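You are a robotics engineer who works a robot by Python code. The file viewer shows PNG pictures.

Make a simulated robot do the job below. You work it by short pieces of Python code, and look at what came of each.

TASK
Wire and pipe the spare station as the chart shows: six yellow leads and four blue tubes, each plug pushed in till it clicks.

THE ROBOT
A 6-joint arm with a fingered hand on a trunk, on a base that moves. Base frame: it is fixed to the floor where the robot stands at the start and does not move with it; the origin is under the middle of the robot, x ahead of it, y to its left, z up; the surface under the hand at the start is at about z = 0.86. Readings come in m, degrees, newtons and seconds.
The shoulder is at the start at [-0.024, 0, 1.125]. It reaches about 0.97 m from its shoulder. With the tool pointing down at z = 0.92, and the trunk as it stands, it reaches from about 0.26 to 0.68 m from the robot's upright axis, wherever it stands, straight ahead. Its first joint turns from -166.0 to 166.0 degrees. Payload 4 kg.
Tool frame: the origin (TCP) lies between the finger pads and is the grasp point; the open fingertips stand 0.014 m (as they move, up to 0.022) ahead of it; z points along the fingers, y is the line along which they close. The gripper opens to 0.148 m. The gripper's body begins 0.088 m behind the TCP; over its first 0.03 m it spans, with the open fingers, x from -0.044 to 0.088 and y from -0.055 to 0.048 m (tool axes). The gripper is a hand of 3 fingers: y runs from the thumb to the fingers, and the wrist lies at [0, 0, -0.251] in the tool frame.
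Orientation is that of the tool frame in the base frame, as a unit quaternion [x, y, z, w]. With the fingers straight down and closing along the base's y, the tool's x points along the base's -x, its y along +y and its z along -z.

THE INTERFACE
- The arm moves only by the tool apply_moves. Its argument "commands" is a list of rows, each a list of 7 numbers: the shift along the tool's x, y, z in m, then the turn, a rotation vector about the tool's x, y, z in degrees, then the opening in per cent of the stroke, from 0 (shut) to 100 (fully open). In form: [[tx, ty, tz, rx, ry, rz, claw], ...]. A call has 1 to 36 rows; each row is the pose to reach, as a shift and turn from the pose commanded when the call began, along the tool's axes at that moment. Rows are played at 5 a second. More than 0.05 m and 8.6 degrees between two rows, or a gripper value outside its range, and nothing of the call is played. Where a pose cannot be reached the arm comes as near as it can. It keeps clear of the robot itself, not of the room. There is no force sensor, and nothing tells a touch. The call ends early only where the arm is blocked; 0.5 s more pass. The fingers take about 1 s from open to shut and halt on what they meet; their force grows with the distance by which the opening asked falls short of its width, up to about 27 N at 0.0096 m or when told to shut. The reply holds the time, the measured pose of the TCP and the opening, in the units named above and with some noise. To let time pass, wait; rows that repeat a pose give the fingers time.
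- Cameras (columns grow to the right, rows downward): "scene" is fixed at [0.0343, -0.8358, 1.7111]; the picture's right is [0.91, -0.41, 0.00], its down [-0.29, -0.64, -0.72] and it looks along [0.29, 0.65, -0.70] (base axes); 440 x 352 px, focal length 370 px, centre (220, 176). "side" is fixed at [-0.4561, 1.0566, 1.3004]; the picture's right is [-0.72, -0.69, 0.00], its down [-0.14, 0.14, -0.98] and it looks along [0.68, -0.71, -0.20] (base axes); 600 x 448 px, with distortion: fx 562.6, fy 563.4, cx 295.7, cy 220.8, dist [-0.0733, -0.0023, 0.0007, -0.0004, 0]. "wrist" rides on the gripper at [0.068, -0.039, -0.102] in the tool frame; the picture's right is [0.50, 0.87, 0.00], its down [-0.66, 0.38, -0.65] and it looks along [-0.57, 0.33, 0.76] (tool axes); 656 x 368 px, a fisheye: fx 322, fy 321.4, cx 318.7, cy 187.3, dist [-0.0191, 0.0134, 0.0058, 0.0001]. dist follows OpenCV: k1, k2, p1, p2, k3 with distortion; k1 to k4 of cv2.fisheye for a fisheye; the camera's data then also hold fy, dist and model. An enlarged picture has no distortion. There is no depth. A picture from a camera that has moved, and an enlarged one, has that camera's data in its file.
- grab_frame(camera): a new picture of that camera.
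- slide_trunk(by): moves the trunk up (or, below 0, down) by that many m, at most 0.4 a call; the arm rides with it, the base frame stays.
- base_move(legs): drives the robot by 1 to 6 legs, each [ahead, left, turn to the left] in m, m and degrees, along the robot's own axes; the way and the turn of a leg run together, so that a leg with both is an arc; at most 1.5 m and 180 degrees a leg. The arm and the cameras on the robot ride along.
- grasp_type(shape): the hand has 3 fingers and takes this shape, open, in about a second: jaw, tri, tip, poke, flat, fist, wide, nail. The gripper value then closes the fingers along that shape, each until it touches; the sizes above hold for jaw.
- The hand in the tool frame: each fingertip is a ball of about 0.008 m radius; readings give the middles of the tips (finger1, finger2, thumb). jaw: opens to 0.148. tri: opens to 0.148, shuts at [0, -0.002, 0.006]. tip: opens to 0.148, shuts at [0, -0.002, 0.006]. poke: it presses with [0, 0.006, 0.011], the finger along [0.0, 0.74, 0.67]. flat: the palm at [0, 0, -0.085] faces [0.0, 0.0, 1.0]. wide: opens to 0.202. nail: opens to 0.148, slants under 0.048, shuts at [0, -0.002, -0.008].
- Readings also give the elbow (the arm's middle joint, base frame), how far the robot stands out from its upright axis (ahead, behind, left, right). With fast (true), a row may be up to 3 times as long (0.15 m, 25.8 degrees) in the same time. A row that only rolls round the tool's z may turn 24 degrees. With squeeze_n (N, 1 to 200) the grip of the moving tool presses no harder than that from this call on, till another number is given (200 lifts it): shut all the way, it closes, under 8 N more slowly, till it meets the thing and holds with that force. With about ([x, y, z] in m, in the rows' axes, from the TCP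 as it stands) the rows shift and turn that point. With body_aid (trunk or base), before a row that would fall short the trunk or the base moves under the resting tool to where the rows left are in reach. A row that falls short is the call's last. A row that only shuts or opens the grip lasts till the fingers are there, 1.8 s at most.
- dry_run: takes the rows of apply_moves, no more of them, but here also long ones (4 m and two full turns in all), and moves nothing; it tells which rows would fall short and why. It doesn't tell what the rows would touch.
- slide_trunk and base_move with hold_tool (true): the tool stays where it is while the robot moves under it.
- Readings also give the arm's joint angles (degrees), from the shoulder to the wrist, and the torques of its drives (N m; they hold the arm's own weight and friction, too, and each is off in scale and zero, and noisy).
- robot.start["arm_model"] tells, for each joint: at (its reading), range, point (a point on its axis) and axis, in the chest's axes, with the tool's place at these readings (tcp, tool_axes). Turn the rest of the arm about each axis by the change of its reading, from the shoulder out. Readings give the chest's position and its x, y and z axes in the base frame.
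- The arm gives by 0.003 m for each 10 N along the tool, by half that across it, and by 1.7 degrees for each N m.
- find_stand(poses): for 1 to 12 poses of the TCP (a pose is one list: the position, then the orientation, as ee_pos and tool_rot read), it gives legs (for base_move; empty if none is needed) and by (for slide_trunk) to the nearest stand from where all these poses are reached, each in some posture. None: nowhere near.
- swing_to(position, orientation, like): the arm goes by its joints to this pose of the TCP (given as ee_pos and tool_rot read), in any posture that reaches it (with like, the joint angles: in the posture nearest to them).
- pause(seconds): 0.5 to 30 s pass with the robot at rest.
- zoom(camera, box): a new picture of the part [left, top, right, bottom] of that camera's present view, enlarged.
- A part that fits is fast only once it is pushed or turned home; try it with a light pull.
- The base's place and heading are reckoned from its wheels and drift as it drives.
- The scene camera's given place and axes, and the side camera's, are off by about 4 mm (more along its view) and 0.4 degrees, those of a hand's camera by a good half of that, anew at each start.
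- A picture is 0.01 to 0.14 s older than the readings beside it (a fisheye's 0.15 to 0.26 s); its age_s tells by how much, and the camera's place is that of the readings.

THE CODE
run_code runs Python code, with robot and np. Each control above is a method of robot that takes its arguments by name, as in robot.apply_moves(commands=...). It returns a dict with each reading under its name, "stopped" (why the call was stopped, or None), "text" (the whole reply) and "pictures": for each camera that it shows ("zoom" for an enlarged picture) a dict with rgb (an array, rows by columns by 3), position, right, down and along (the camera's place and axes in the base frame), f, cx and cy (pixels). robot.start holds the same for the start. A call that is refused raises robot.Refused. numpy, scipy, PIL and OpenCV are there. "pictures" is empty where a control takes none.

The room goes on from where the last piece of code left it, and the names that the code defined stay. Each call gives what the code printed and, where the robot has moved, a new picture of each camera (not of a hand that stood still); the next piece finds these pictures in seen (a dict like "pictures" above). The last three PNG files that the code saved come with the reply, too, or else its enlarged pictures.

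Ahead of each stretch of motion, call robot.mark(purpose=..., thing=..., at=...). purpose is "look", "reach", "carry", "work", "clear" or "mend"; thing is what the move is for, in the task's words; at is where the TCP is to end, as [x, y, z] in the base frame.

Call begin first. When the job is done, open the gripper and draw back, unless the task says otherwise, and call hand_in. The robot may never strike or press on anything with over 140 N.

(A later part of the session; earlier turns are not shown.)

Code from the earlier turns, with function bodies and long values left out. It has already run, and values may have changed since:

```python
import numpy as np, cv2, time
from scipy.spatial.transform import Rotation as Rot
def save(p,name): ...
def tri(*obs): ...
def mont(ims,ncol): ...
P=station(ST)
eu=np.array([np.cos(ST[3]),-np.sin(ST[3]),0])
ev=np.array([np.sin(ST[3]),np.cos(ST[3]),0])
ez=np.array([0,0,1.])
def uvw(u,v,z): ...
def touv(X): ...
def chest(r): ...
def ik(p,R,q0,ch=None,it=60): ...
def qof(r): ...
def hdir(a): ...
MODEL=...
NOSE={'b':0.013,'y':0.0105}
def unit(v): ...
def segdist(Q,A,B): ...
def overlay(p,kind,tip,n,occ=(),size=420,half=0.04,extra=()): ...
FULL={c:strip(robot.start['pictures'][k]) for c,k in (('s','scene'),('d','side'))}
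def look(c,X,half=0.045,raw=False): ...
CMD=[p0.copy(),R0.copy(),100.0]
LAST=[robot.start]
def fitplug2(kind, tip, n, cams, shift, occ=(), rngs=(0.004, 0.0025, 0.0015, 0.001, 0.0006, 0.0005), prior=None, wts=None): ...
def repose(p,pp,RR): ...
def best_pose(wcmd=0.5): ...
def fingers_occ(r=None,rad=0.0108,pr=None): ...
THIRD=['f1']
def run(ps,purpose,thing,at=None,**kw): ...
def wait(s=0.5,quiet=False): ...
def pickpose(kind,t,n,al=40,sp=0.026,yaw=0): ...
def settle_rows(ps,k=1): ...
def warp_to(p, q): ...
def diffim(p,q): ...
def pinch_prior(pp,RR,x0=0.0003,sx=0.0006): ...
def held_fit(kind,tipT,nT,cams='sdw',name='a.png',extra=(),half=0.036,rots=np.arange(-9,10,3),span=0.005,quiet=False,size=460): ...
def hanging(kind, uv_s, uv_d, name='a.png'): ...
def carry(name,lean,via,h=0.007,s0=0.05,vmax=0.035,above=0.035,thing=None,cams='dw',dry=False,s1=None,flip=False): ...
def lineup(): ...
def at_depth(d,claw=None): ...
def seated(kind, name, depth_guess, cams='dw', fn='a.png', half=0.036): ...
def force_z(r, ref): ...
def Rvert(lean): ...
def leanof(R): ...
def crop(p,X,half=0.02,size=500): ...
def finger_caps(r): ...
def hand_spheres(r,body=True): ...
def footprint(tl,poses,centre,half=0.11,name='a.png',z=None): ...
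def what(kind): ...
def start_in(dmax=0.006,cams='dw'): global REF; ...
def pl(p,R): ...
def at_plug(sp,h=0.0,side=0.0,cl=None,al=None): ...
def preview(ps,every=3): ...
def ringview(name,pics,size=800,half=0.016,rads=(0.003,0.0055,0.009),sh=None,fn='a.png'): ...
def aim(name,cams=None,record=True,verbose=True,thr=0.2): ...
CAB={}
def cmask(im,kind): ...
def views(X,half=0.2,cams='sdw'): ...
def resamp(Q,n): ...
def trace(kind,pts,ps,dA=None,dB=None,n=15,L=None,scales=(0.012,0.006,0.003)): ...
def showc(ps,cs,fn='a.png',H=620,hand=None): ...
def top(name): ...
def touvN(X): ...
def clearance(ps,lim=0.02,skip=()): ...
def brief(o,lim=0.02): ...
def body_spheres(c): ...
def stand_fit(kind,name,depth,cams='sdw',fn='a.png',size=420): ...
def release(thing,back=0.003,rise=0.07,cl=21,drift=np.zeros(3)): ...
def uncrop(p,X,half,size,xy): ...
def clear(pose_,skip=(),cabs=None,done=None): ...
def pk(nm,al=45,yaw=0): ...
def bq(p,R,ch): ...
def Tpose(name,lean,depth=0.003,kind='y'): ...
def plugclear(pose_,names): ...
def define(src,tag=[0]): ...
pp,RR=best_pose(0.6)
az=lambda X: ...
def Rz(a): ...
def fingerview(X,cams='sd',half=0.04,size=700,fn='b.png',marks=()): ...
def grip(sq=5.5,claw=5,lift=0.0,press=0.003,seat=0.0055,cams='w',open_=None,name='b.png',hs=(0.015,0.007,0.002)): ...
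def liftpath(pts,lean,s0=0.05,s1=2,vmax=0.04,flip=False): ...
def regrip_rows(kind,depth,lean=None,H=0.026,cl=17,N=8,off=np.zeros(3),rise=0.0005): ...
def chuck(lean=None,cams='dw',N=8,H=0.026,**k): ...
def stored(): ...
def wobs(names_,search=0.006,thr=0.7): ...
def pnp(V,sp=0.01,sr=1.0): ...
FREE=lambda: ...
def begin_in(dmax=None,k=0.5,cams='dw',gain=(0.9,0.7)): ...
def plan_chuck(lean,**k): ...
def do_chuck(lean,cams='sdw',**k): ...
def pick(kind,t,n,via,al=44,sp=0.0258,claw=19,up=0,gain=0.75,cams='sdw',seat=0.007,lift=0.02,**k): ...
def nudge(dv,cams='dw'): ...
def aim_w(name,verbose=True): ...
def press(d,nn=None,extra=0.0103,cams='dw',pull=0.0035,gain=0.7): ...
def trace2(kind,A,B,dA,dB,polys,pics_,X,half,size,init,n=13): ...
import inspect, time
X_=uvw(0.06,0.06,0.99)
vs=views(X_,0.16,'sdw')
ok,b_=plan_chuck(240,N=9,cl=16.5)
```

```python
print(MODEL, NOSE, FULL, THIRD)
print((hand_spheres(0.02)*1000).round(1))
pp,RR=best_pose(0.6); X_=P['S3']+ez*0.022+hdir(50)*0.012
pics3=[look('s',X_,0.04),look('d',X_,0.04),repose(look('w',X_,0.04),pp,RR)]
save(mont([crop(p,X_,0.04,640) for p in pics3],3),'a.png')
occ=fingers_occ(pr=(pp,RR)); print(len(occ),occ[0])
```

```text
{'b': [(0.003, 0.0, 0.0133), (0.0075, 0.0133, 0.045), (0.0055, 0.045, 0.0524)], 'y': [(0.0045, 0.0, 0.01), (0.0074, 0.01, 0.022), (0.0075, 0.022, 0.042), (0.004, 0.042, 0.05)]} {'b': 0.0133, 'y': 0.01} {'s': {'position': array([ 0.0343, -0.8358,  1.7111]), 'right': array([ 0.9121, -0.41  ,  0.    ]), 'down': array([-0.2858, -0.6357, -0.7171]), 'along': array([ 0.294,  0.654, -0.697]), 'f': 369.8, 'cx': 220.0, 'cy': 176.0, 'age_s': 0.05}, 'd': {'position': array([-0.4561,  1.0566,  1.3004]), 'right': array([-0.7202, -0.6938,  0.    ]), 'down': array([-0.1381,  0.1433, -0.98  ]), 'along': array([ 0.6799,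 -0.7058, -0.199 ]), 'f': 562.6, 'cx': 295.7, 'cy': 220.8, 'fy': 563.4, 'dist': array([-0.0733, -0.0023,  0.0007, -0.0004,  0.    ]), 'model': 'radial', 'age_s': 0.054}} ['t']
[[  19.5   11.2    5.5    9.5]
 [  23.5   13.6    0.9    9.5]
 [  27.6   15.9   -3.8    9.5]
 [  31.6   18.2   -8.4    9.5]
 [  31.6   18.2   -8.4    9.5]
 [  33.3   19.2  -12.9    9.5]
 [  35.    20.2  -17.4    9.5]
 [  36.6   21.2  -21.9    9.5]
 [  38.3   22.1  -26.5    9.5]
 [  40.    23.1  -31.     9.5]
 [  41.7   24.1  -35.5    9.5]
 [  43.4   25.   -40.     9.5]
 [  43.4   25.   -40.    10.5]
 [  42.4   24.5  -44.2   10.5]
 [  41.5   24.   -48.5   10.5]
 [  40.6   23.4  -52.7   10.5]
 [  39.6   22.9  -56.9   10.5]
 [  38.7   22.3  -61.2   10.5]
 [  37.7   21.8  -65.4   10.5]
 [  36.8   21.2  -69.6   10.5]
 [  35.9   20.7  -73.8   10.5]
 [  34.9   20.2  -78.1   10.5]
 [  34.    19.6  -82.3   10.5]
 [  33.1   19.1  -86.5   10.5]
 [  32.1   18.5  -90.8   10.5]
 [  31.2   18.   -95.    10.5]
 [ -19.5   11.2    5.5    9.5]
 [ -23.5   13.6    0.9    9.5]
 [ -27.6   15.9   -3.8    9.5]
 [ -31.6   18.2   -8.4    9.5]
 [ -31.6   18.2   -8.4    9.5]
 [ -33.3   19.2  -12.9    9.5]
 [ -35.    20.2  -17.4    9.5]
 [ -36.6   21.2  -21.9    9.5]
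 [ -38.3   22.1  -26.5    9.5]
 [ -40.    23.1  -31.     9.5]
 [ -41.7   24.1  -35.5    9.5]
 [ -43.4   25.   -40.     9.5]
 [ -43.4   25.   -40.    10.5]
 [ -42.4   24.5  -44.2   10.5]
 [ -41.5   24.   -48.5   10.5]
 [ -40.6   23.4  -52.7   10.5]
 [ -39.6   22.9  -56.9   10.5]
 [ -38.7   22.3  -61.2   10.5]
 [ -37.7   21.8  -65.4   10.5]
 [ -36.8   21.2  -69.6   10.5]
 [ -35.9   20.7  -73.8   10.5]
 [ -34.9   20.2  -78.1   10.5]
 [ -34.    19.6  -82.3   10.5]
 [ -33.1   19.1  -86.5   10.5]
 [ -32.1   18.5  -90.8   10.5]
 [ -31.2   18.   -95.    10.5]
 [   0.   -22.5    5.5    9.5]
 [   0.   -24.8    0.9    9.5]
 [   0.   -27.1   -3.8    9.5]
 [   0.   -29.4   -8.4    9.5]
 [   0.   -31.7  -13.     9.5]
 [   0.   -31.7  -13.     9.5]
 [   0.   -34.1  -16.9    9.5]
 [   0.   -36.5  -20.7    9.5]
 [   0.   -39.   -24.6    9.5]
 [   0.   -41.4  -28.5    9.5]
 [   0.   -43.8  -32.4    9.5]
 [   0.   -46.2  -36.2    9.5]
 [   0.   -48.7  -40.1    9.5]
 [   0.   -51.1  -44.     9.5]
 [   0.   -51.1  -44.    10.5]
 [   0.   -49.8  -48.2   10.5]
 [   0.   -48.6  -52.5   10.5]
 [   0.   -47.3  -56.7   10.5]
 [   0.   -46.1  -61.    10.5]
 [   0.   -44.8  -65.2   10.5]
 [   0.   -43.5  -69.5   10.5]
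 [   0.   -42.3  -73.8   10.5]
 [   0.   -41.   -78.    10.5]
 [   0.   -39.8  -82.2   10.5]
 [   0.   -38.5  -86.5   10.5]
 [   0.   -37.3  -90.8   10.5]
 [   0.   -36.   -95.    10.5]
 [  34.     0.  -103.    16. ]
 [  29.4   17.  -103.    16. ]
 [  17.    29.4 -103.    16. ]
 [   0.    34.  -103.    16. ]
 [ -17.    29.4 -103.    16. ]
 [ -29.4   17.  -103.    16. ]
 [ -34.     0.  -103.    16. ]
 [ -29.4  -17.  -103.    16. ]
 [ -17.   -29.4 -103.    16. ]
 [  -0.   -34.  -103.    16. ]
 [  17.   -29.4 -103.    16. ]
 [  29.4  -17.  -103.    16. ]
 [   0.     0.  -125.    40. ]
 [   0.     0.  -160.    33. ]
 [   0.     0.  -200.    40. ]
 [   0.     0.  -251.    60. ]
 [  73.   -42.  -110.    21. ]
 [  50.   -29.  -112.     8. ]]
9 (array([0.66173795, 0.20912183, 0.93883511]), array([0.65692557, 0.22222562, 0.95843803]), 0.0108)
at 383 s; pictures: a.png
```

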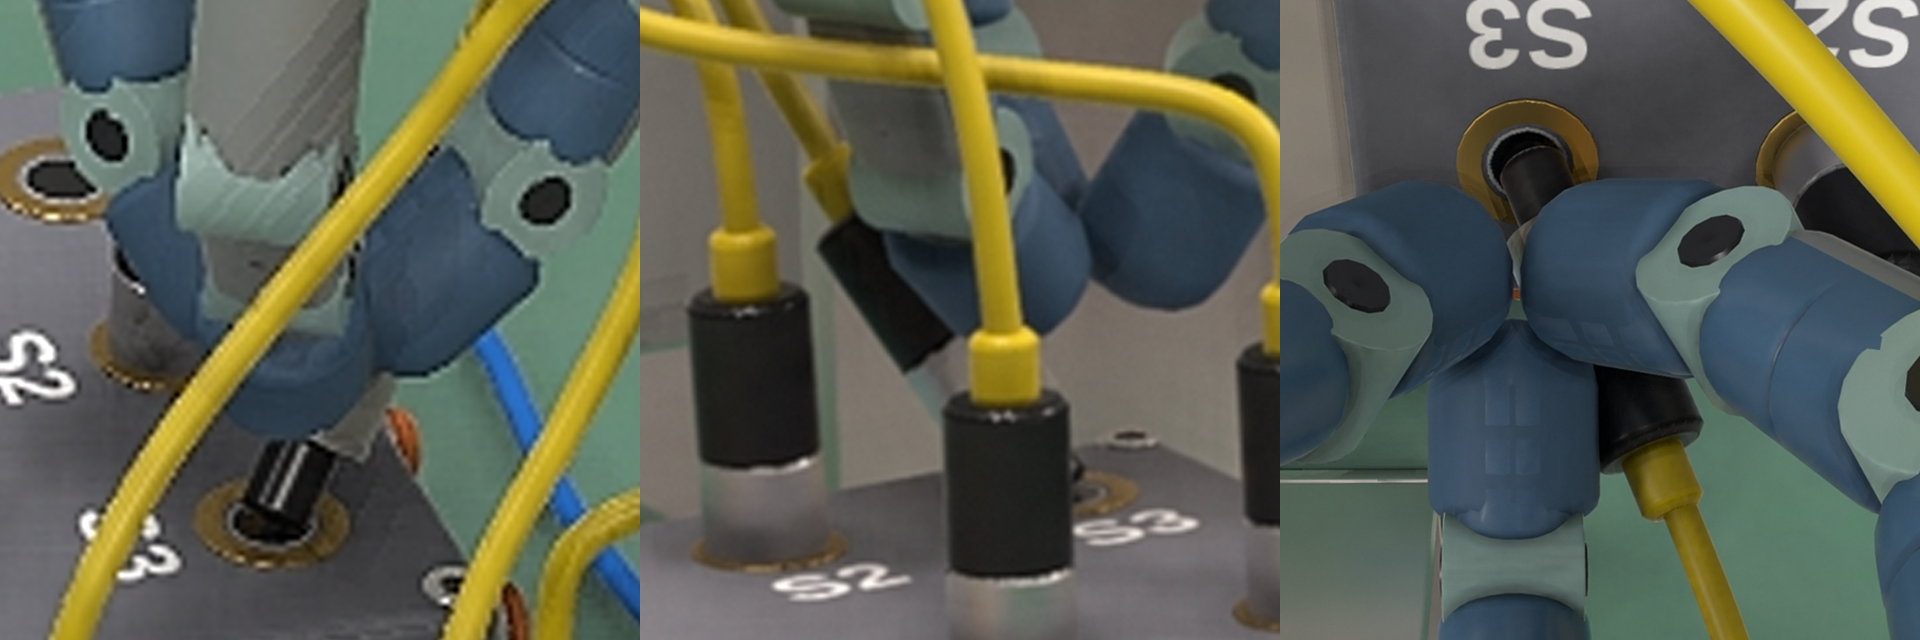

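```python
def uc(i,xy): return uncrop(pics3[i],X_,0.04,640,xy)
rear=tri((pics3[1],uc(1,(203,232))),(pics3[2],uc(2,(372,443)))); tip=tri((pics3[0],uc(0,(275,512))),(pics3[2],uc(2,(255,168))))
print(rear,tip)
rear=rear[0] if isinstance(rear,tuple) else rear; tip=tip[0] if isinstance(tip,tuple) else tip
n=unit(tip-rear); print(touv(rear)-touv(P['S3']),touv(tip)-touv(P['S3']),np.linalg.norm(tip-rear))
t2,n2,sh,q=fitplug2('y',tip,n,pics3,[0.0003,0.0003,0.002],occ=occ,rngs=(0.0015,0.001,0.0007,0.0005,0.0004))
print('tip-socket',((touv(t2)-touv(P['S3']))*1000).round(1),'tilt',np.degrees(np.arccos(-n2[2])).round(1),'top az',np.degrees(np.arctan2(-n2@ev,-n2@eu)).round(1),q,(sh*1000).round(1))
save(mont([overlay(p,'y',t2+s,n2,occ,size=620,half=0.036) for p,s in zip(pics3,sh)],3),'a.png')
tT=RR.T@(t2+sh[2]-pp); nT=RR.T@n2; print('tool',tT*1000,nT)
for cl in (2,6,10,14,17,20,24):
    Sx=hand_spheres(0.008+0.074*cl/100)[:79]; dd=[segdist(Sx[a:b,:3],tT-nT*0.012,tT-nT*0.040) for a,b in ((0,26),(26,52),(52,79))]
    print(cl,[((x-0.0095-0.0075).min()*1000).round(1) for x in dd])
```

```text
(array([0.69091905, 0.20983686, 0.93534139]), [1.13, 1.13]) (array([0.66713155, 0.19803256, 0.90464509]), [1.01, 1.01])
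[0.02156208 0.01662614 0.03081973] [-3.27955227e-05  1.17142510e-03  1.23428765e-04] 0.040588791111740345
tip-socket [-0.2  0.7  0.6] tilt 43.5 top az 32.6 [(84, 92, 0.15), (96, 166, 0.1), (93, 97, 0.11)] [[ 0.1  0.   0.1]
 [-0.  -0.  -0. ]
 [-1.8 -0.3 -0.6]]
tool [ 2.11058278 -0.31599353 38.45850985] [ 0.31704559 -0.61274091  0.72389963]
2 [np.float64(6.8), np.float64(-0.3), np.float64(13.4)]
6 [np.float64(8.1), np.float64(-0.9), np.float64(15.6)]
10 [np.float64(9.7), np.float64(-1.2), np.float64(17.8)]
14 [np.float64(11.5), np.float64(-1.1), np.float64(20.0)]
17 [np.float64(13.0), np.float64(-0.8), np.float64(21.7)]
20 [np.float64(14.5), np.float64(-0.3), np.float64(23.5)]
24 [np.float64(16.7), np.float64(0.6), np.float64(25.9)]
at 383 s; pictures: a.png
```

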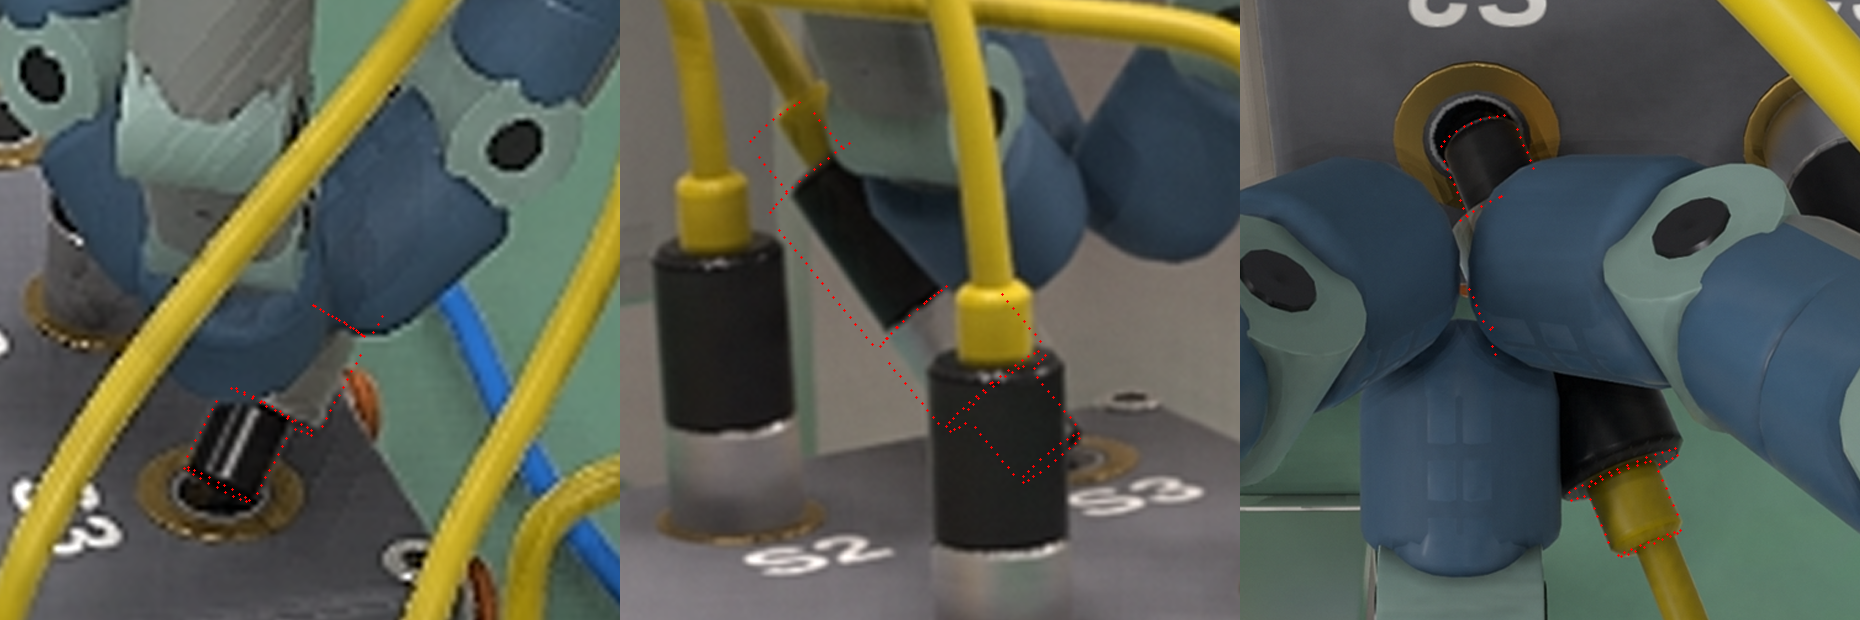

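```python
n0=-(ez*np.cos(np.radians(40))+hdir(31)*np.sin(np.radians(40)))
t2,n2,sh,q=fitplug2('y',P['S3']+ez*0.0006,n0,pics3,[0.0003,0.0003,0.002],occ=occ,rngs=(0.0008,0.0006,0.0005,0.0004))
print('tip-socket',((touv(t2)-touv(P['S3']))*1000).round(1),'tilt',np.degrees(np.arccos(-n2[2])).round(1),'top az',np.degrees(np.arctan2(-n2@ev,-n2@eu)).round(1),q,(sh*1000).round(1))
f2=np.array([-0.010,0.005,0.0056]); p0,R0_=CMD[0].copy(),CMD[1].copy(); piv=p0+R0_@f2
def leanback(a): 
    R=Rot.from_rotvec(np.cross(ez,hdir(212))*np.radians(a)).as_matrix()@R0_; return piv-R@f2,R
ps=[(*leanback(3),2),(*leanback(7),2),(*leanback(8),2),(*leanback(8),16)]
clearance(ps)
r=run(ps,'mend','yellow lead plug at S3',squeeze_n=5.5)
wait(0.5,True)
pp,RR=best_pose(0.6); occ=fingers_occ(pr=(pp,RR))
pics3=[look('s',X_,0.04),look('d',X_,0.04),repose(look('w',X_,0.04),pp,RR)]
save(mont([crop(p,X_,0.04,640) for p in pics3],3),'a.png')
```

```text
tip-socket [-0.   0.5  0.7] tilt 39.4 top az 29.6 [(112, 126, 0.16), (114, 150, 0.02), (59, 93, 0.13)] [[ 0.1  0.   0.1]
 [-0.1 -0.  -0.1]
 [-0.9  0.5 -0.5]]
clear mm(row): cX5 -31(1) cS5 -14(2) pS2 7(3) cX1 11(3) S 20(3)
rows 4 margin 59 maxstep 6 err 0.0000 q end [-10.  34.  88.   1.  43. -41.] min|q6| 43
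t 388.1 stop None uvz [0.061  0.088  0.9419] err(world mm) [ 0.2 -0.5  0. ] rot [-0.24  0.03 -0.05] gap 0.024
  tips [[17.2, 10.6, 6.1], [-17.4, 10.5, 5.8], [0.2, -18.6, 5.1]] q [-10.6, 34.2, 0.0, 87.6, 0.1, 42.8, -40.4] tq [-0.91, -21.22, -0.46, -6.68, 0.16, -0.13, 0.02]
at 389 s; pictures: scene, wrist, side, a.png
```

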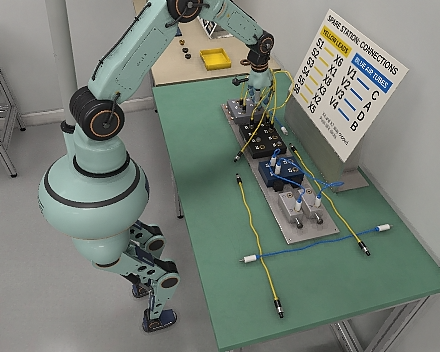

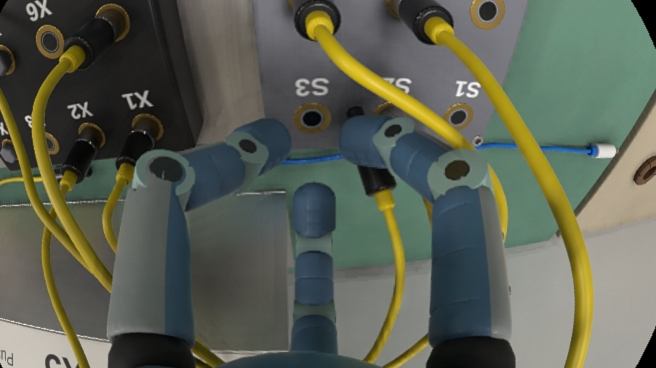

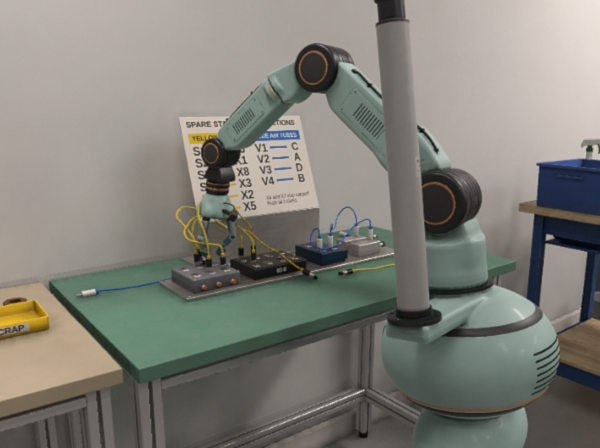

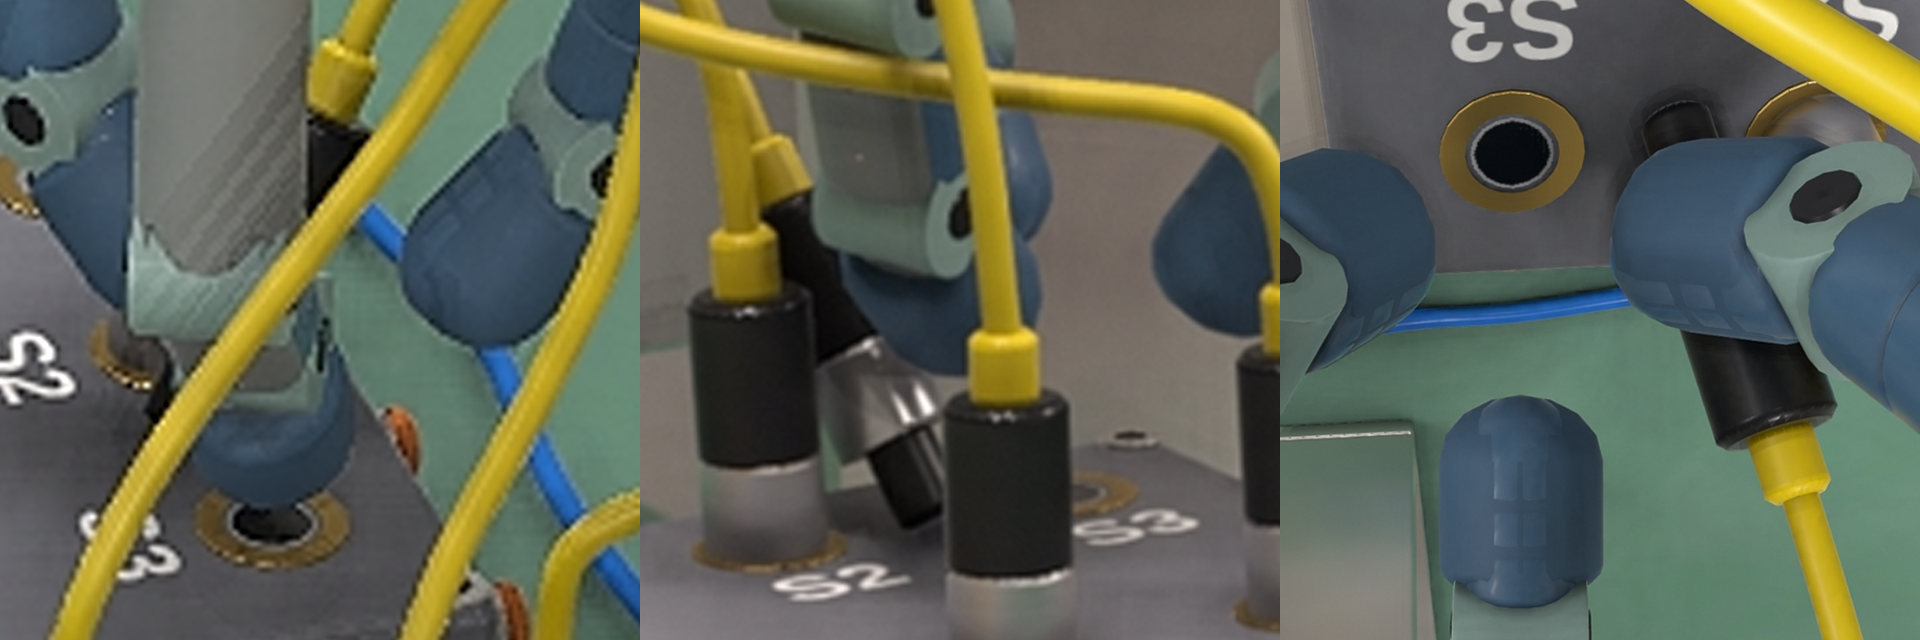

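```python
pp,RR=best_pose(0.6); occ=fingers_occ(pr=(pp,RR)); X_=P['S3']+ez*0.022+hdir(60)*0.025
pics3=[look('s',X_,0.04),look('d',X_,0.04),repose(look('w',X_,0.04),pp,RR)]
save(mont([crop(p,X_,0.04,640) for p in pics3],3),'a.png')
showc(views(uvw(0.06,0.06,0.99),0.16,'sdw'),[],'b.png',H=700)
```

```text
at 389 s; pictures: a.png, b.png
```

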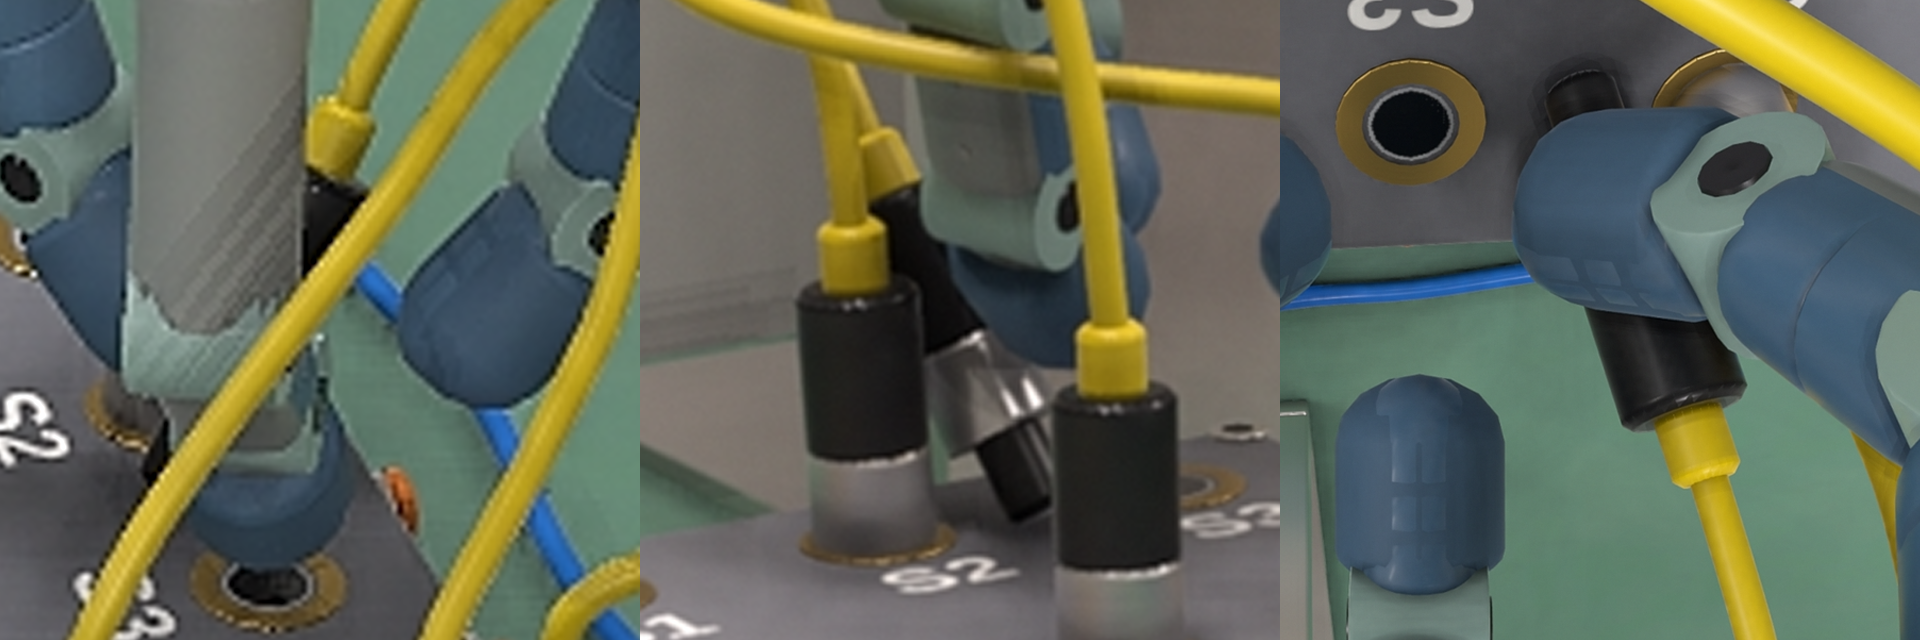

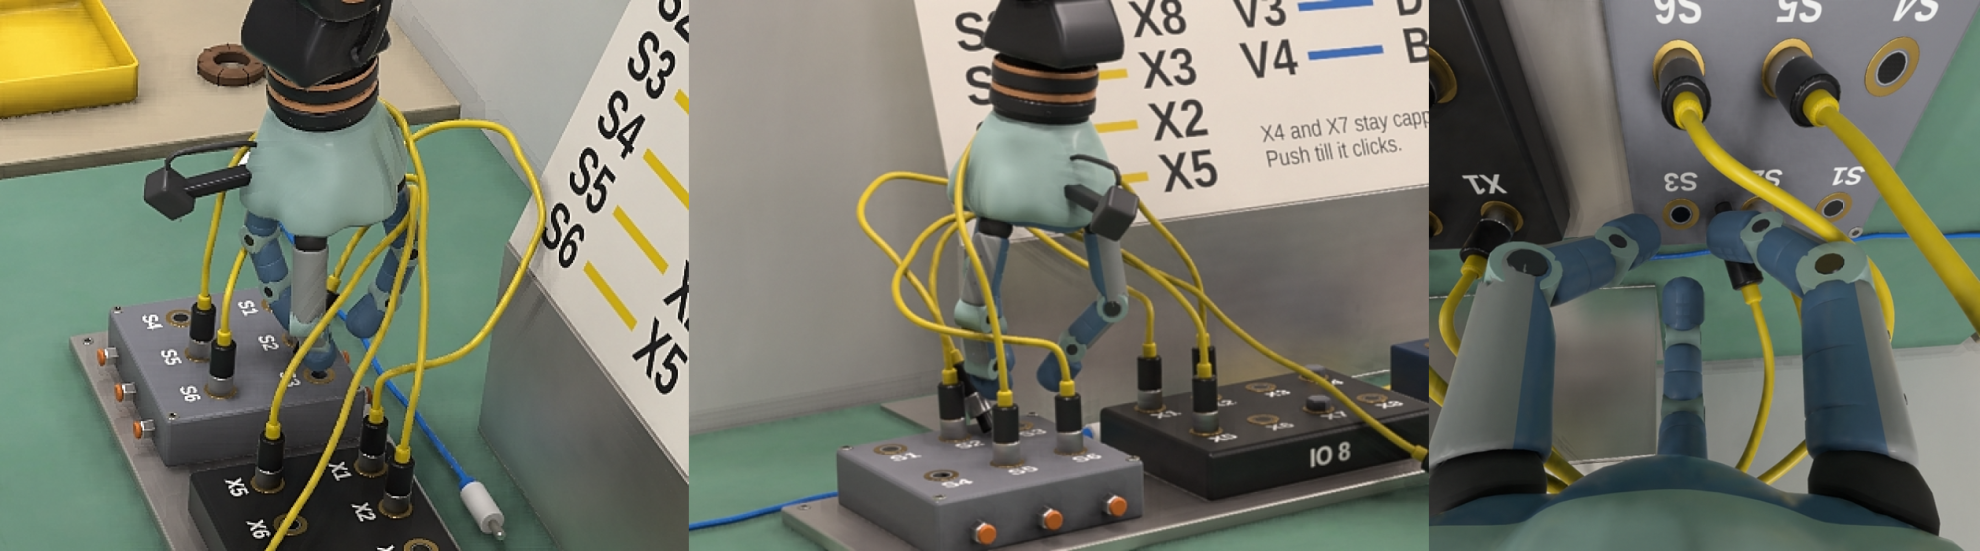

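```python
rear=tri((pics3[0],uc(0,(330,185))),(pics3[2],uc(2,(402,405))),(pics3[1],uc(1,(255,200))))[0]; tip=tri((pics3[1],uc(1,(398,508))),(pics3[2],uc(2,(298,88))))[0]
n=unit(tip-rear); print(touv(rear)-touv(P['S3']),touv(tip)-touv(P['S3']),np.linalg.norm(tip-rear))
occ2=list(occ)+[(P[k],P[k]+ez*0.032,0.0078) for k in ('S2','S5')]
t2,n2,sh,q=fitplug2('y',tip,n,pics3,[0.0003,0.0003,0.002],occ=occ2,rngs=(0.001,0.0007,0.0005,0.0004))
print('tip-socket',((touv(t2)-touv(P['S3']))*1000).round(1),'tilt',np.degrees(np.arccos(-n2[2])).round(1),'top az',np.degrees(np.arctan2(-n2@ev,-n2@eu)).round(1),q,(sh*1000).round(1))
save(mont([overlay(p,'y',t2+s,n2,occ2,size=620,half=0.036) for p,s in zip(pics3,sh)],3),'a.png')
tT=RR.T@(t2+sh[2]-pp); nT=RR.T@n2; print('tool',tT*1000,nT)
def plugdist(p,R,cl,t=None,n=None):
    t=t2 if t is None else t; n=n2 if n is None else n
    Sx=hand_spheres(0.008+0.074*cl/100)[:79]; Xs=p+Sx[:,:3]@R.T
    return [round(float((segdist(Xs[a:b],t-n*0.012,t-n*0.040)-0.0095-0.0075).min()*1000),1) for a,b in ((0,26),(26,52),(52,79))]
print(plugdist(pp,RR,16))
print('to S2',(segdist(np.array([t2-n2*s for s in np.linspace(0.01,0.042,9)]),P['S2'],P['S2']+ez*0.032)*1000-15).round(1))
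```

```text
[0.0143644  0.02879987 0.03674039] [-0.00685028  0.02093538  0.00186215] 0.04157408602085885
tip-socket [-6.  20.3  2.3] tilt 32.2 top az 23.5 [(74, 74, 0.05), (101, 110, 0.08), (86, 87, 0.06)] [[-0.  -0.  -0.1]
 [ 0.1  0.   0.1]
 [-1.2  0.4 -0.6]]
tool [18.73881016 11.62438616 36.17001606] [ 0.37052729 -0.52755633  0.76445657]
[4.0, 14.0, 30.8]
to S2 [2.6 1.8 1.2 0.8 0.7 0.9 1.4 2.4 4.1]
at 389 s; pictures: a.png
```

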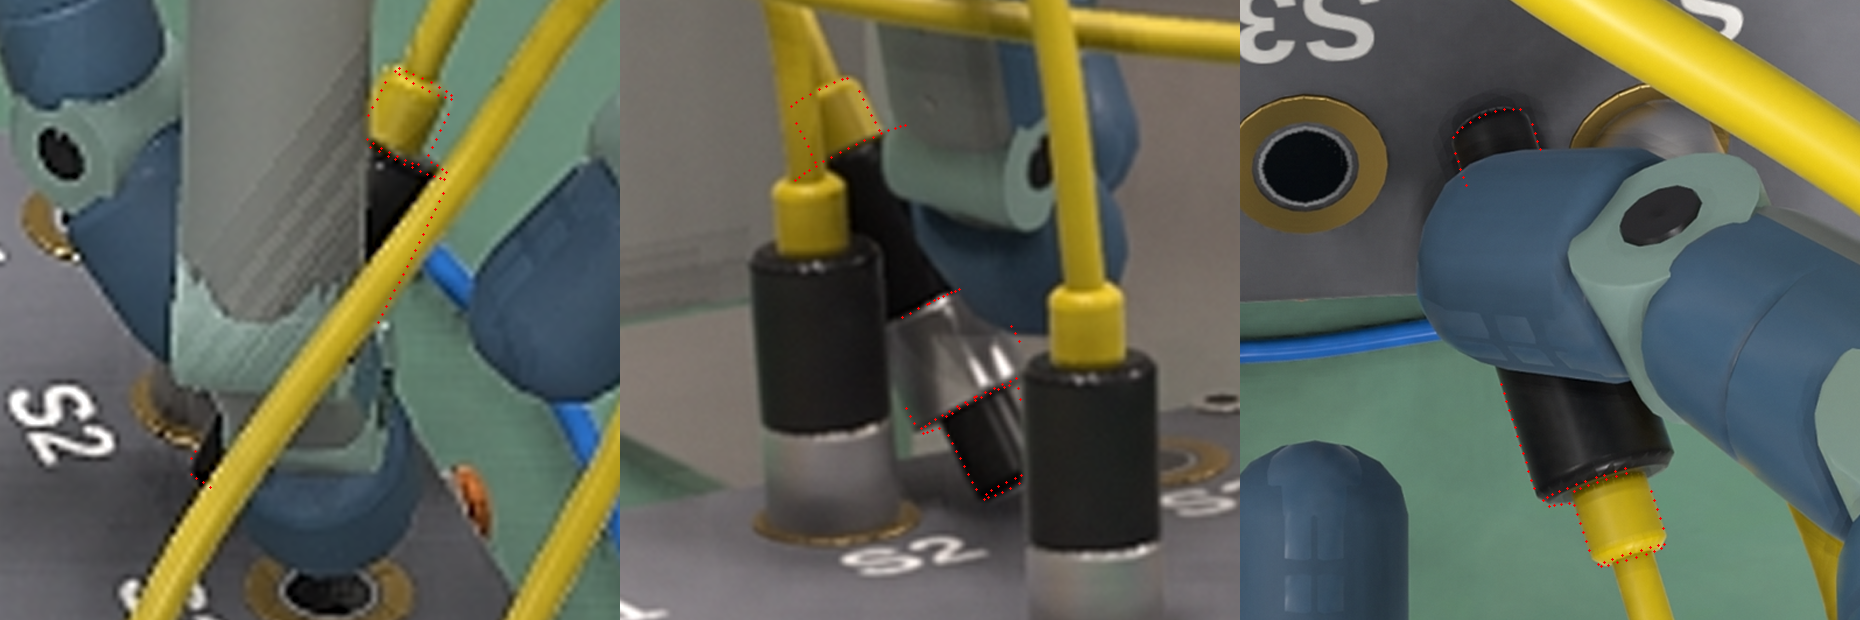

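```python
XB=P['S3']+ez*0.075+ev*0.03+eu*0.005; HB=0.095
pb={'s':look('s',XB,HB),'d':look('d',XB,HB),'w':views(XB,0.1,'w')[0]}
def gridded(im,step=100):
    im=im.copy()
    for k in range(step,im.shape[0],step):
        cv2.line(im,(0,k),(12,k),(255,0,0),1); cv2.putText(im,str(k),(14,k+4),0,0.4,(255,0,0),1)
    for k in range(step,im.shape[1],step):
        cv2.line(im,(k,0),(k,12),(255,0,0),1); cv2.putText(im,str(k),(k-12,24),0,0.4,(255,0,0),1)
    return im
save(mont([gridded(crop(pb[c],XB,HB,960)) for c in 'sd'],2),'a.png')
save(gridded(cv2.resize(pb['w']['rgb'],None,fx=1100/pb['w']['rgb'].shape[1],fy=1100/pb['w']['rgb'].shape[1])),'b.png'); print(pb['w']['rgb'].shape)
```

```text
(656, 656, 3)
at 389 s; pictures: a.png, b.png
```

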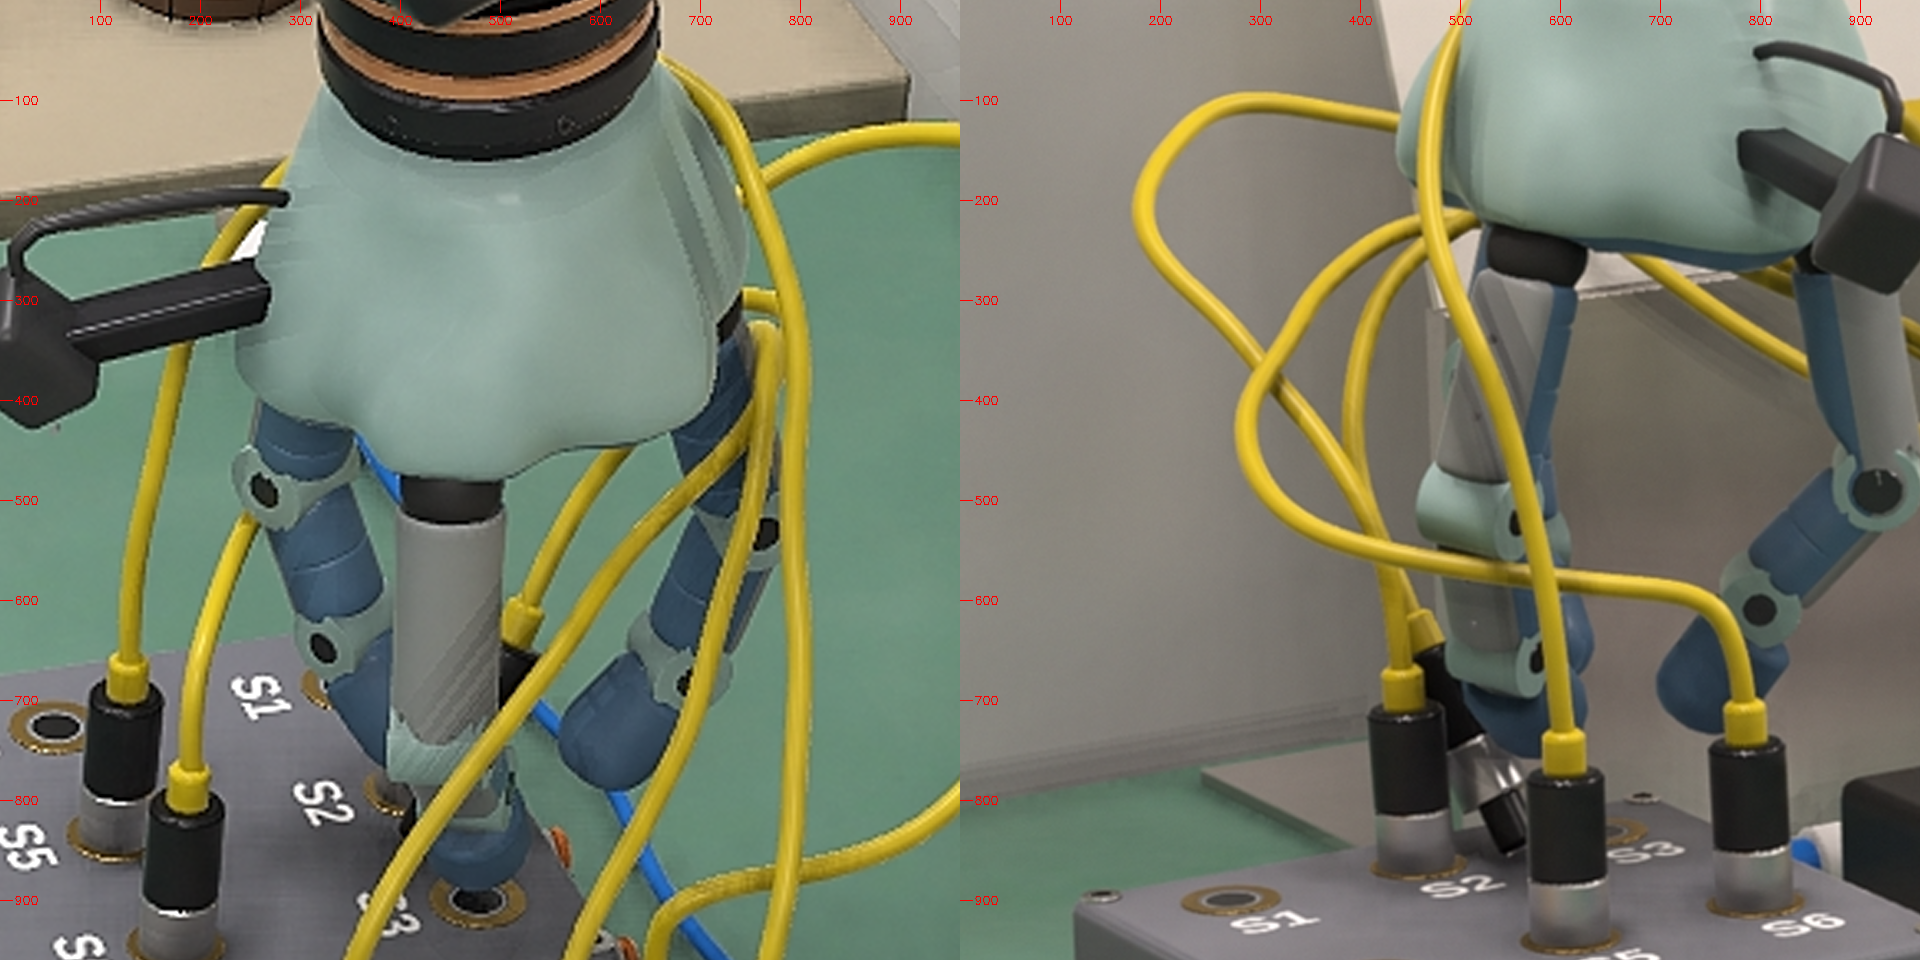

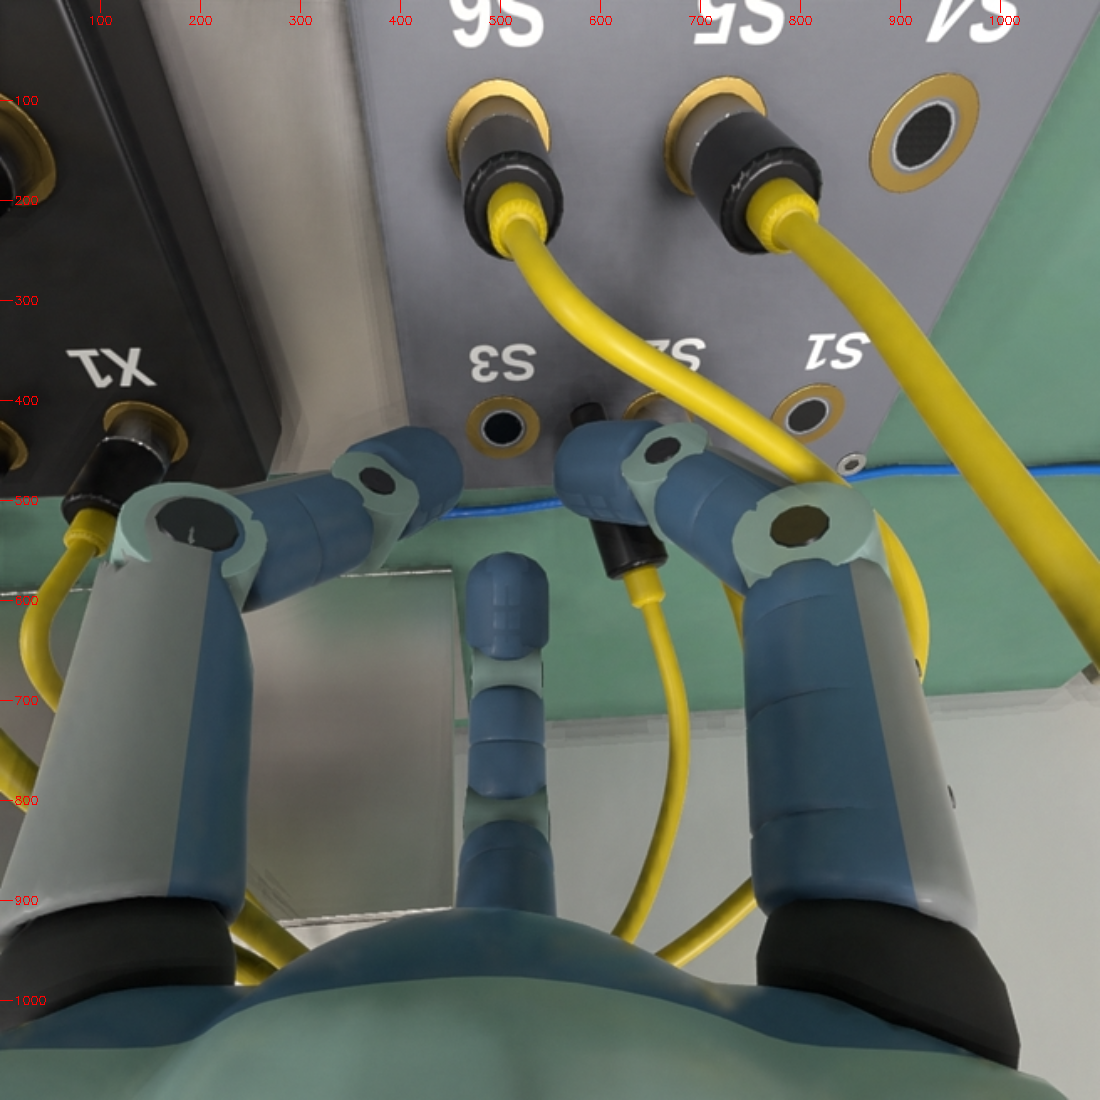

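```python
define('''
def ptrace(A,dA,polys,init,L,n=8,w2=1.0):
    # polys: list of (picture, Nx2 pixel points); open end
    Q0=resamp(np.array([A]+list(init)),n); tt=np.linspace(0,1,n); ts=np.linspace(0,1,80)
    def curve(x): return CubicSpline(tt,np.r_[Q0[:1],x.reshape(-1,3)],bc_type=((1,dA*L),'natural'))(ts)
    def f(x):
        C=curve(x); r=[]
        for p,pl_ in polys:
            uv=proj(p,C); k=np.linalg.norm(C.mean(0)-p['position'])/p['f']; a,b=uv[:-1],uv[1:]; ab=b-a
            s=np.clip(((pl_[:,None]-a)*ab).sum(-1)/((ab*ab).sum(-1)+1e-9),0,1); r.append(np.linalg.norm(pl_[:,None]-a-s[...,None]*ab,axis=2).min(1)*k/0.001)
        seg=np.linalg.norm(np.diff(C,axis=0),axis=1); r.append((seg/(L/79)-1)*2); r.append((np.diff(C,2,axis=0)/(L/79)).ravel()*w2)
        return np.concatenate(r)
    o=least_squares(f,Q0[1:].ravel(),x_scale=0.005,max_nfev=80); return curve(o.x)
def rel(X): return ((touvN(np.atleast_2d(X))-touv(P['S3']))*1000).round(0)
def L3(u,v,z): return P['S3']+(eu*u+ev*v+ez*z)/1000
''')
def UC(c,pts): return (pb[c],np.array([uncrop(pb[c],XB,HB,960,xy) for xy in pts])) if c!='w' else (pb['w'],(np.array(pts)+0.5)*656/1100-0.5)
cY=ptrace(t2-n2*0.05,-n2,[UC('w',[(650,605),(668,650),(680,720),(678,790),(660,860),(625,935)]),UC('d',[(450,605),(425,545),(402,480),(394,410),(404,330),(435,270),(475,240)]),UC('s',[(527,600),(560,535),(620,455),(750,330),(768,345),(755,480),(720,620)])],[L3(35,38,75),L3(50,25,110),L3(52,-10,115),L3(20,-50,95),L3(0,-70,80)],0.2,n=9)
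cS6=ptrace(P['S6']+ez*0.04,ez,[UC('w',[(520,235),(560,300),(640,360),(740,420),(830,475),(890,540),(915,620),(915,680),(745,895),(665,965)]),UC('d',[(787,700),(775,625),(730,592),(600,578),(430,555),(330,510),(287,430),(320,345),(380,260),(450,222),(510,215)]),UC('s',[(190,765),(200,660),(245,520),(750,297),(775,303),(740,440),(620,560),(500,725),(400,870),(360,955)])],[L3(-55,10,60),L3(-20,60,70),L3(20,70,90),L3(50,30,120),L3(52,-10,115),L3(0,-60,85),L3(-62,-90,32)],0.40,n=15)
print(rel(cY[::5]).tolist()); print(rel(cS6[::5]).tolist())
c2=CAB['X1'] if np.linalg.norm(CAB['X1'][0]-P['S2'])<0.06 else CAB['X1'][::-1]; print(rel(c2[:40:3]).tolist())
showc([pb['s'],pb['d'],pb['w']],[cY,cS6,c2],'a.png',H=660)
```

```text
[[18.0, 31.0, 45.0], [23.0, 33.0, 56.0], [28.0, 34.0, 66.0], [35.0, 33.0, 76.0], [43.0, 30.0, 87.0], [48.0, 24.0, 97.0], [50.0, 16.0, 107.0], [48.0, 6.0, 114.0], [44.0, -5.0, 119.0], [42.0, -17.0, 122.0], [38.0, -29.0, 123.0], [32.0, -41.0, 123.0], [26.0, -52.0, 123.0], [20.0, -63.0, 122.0], [13.0, -74.0, 121.0], [7.0, -85.0, 120.0]]
[[-62.0, 0.0, 40.0], [-59.0, 8.0, 61.0], [-46.0, 31.0, 65.0], [-31.0, 52.0, 68.0], [-11.0, 66.0, 74.0], [12.0, 67.0, 85.0], [31.0, 55.0, 96.0], [48.0, 36.0, 103.0], [56.0, 17.0, 114.0], [44.0, -5.0, 117.0], [32.0, -27.0, 111.0], [13.0, -44.0, 109.0], [-7.0, -60.0, 107.0], [-25.0, -78.0, 102.0], [-43.0, -95.0, 96.0], [-61.0, -113.0, 90.0]]
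[[0.0, 40.0, 40.0], [2.0, 42.0, 54.0], [7.0, 45.0, 68.0], [16.0, 47.0, 78.0], [26.0, 49.0, 86.0], [36.0, 51.0, 93.0], [46.0, 53.0, 100.0], [56.0, 56.0, 107.0], [67.0, 58.0, 114.0], [78.0, 56.0, 120.0], [88.0, 50.0, 124.0], [97.0, 42.0, 128.0], [105.0, 32.0, 131.0], [110.0, 21.0, 133.0]]
at 389 s; pictures: a.png
```

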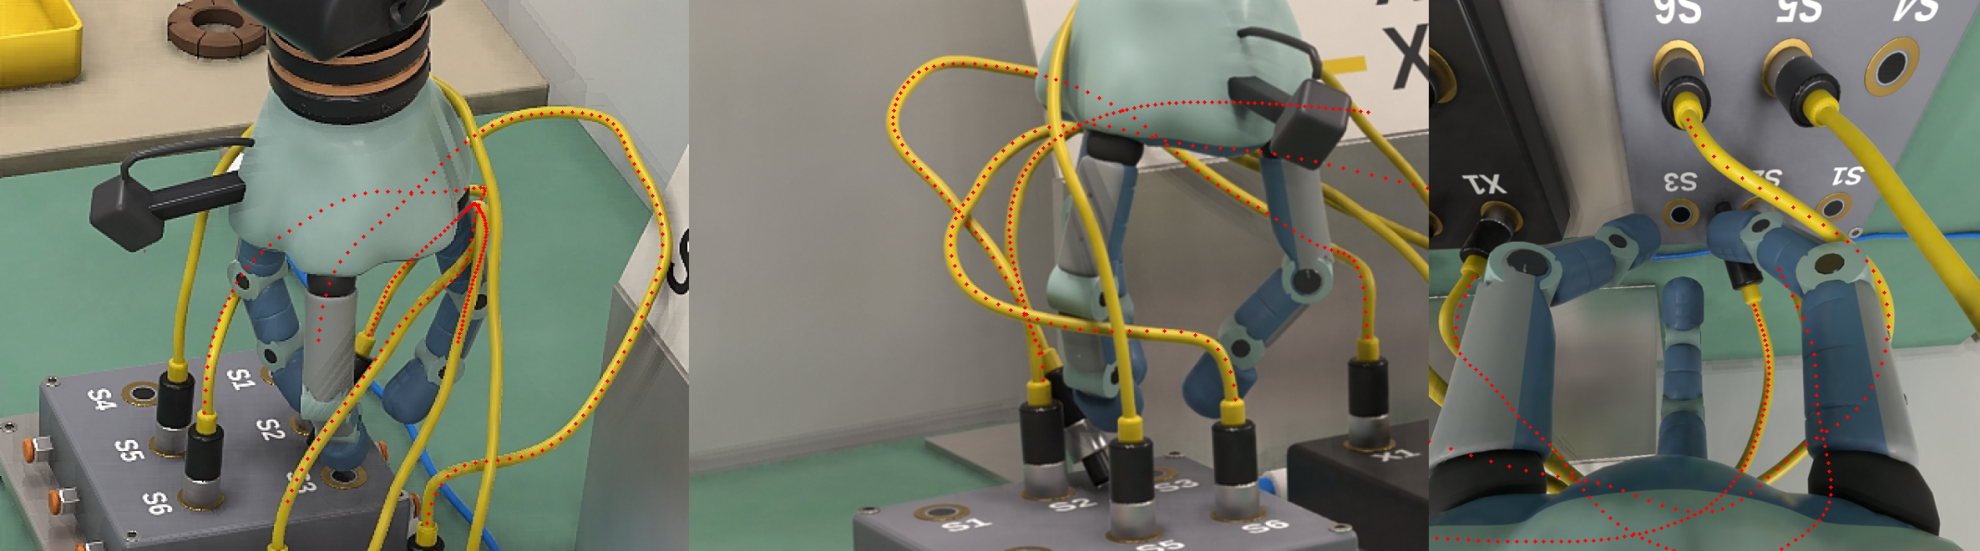

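```python
define('''
def hpose(az_,tilt,M,cl):
    R=Rot.from_rotvec(np.cross(ez,hdir(az_))*np.radians(tilt)).as_matrix()@Rvert(az_); r=0.008+0.074*cl/100
    return L3(*M)-R@np.array([0,r*0.5,0.0055]),R,cl
def tipsrel(ps_):
    p,R,cl=ps_; Sx=hand_spheres(0.008+0.074*cl/100); return rel(p+Sx[[0,26,52,11,37,64],:3]@R.T).tolist()
''')
CAB['Y3']=cY[:45]; CAB['X5']=cS6[:50]
print(tipsrel(tuple(CMD)))
for a in ((245,14,(4,9,34),20),(250,22,(4,14,35),24),(255,28,(4,18,36),24),(255,35,(3,20,36),24),(265,35,(6,22,37),24),(275,35,(10,24,38),20)):
    h=hpose(*a); q,e=ik(h[0],h[1],qof(LAST[0]),chest(LAST[0])); print(a,q.round(0),plugdist(*h),brief(clear(h),0.012)); print('    ',tipsrel(h))
```

```text
[[-12.0, 18.0, 32.0], [22.0, -1.0, 35.0], [-12.0, -20.0, 29.0], [-31.0, 39.0, 77.0], [44.0, -5.0, 83.0], [-30.0, -46.0, 71.0]]
(245, 14, (4, 9, 34), 20) [ -7.  34.  90.  15.  41. -60.] [7.8, 12.9, 32.0] cS5 -21 cX5 -7 cY3 -0 pS2 9
     [[-15.0, 19.0, 34.0], [24.0, 1.0, 34.0], [-11.0, -23.0, 25.0], [-35.0, 30.0, 82.0], [45.0, -7.0, 82.0], [-27.0, -58.0, 67.0]]
(250, 22, (4, 14, 35), 24) [ -4.  33.  93.  30.  38. -80.] [10.6, 9.0, 29.1] cS5 -32 cX5 -7 cY3 3 pS2 8 S 10
     [[-19.0, 23.0, 35.0], [27.0, 7.0, 35.0], [-9.0, -22.0, 20.0], [-40.0, 25.0, 82.0], [45.0, -6.0, 82.0], [-23.0, -61.0, 56.0]]
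(255, 28, (4, 18, 36), 24) [ -1.  34.  94.  41.  39. -96.] [11.7, 4.5, 23.5] cS5 -33 cX5 -8 cY3 4 S 7 pS2 8
     [[-19.0, 25.0, 37.0], [28.0, 13.0, 37.0], [-5.0, -17.0, 17.0], [-42.0, 20.0, 82.0], [45.0, -3.0, 82.0], [-17.0, -61.0, 49.0]]
(255, 35, (3, 20, 36), 24) [   1.   35.   97.   55.   40. -110.] [12.8, 2.4, 18.8] cS5 -25 cX5 -2 S 3 pS2 7 cY3 8
     [[-20.0, 27.0, 37.0], [27.0, 15.0, 37.0], [-6.0, -13.0, 12.0], [-44.0, 17.0, 81.0], [43.0, -6.0, 81.0], [-18.0, -60.0, 39.0]]
(265, 35, (6, 22, 37), 24) [   2.   38.   90.   49.   48. -112.] [11.4, 1.7, 17.5] cS5 -24 cX5 -10 cY3 2 S 4 pS2 7
     [[-18.0, 25.0, 38.0], [30.0, 21.0, 38.0], [3.0, -12.0, 13.0], [-40.0, 11.0, 82.0], [50.0, 3.0, 82.0], [-1.0, -60.0, 40.0]]
(275, 35, (10, 24, 38), 20) [   2.   42.   81.   44.   57. -115.] [6.6, 1.4, 14.5] cY3 -5 cX5 -3 cS5 -1 pS2 4 S 7 cX1 9
     [[-12.0, 23.0, 39.0], [32.0, 27.0, 39.0], [13.0, -6.0, 17.0], [-33.0, 6.0, 83.0], [55.0, 13.0, 83.0], [17.0, -56.0, 42.0]]
at 389 s; pictures: none, as the robot has not moved
```

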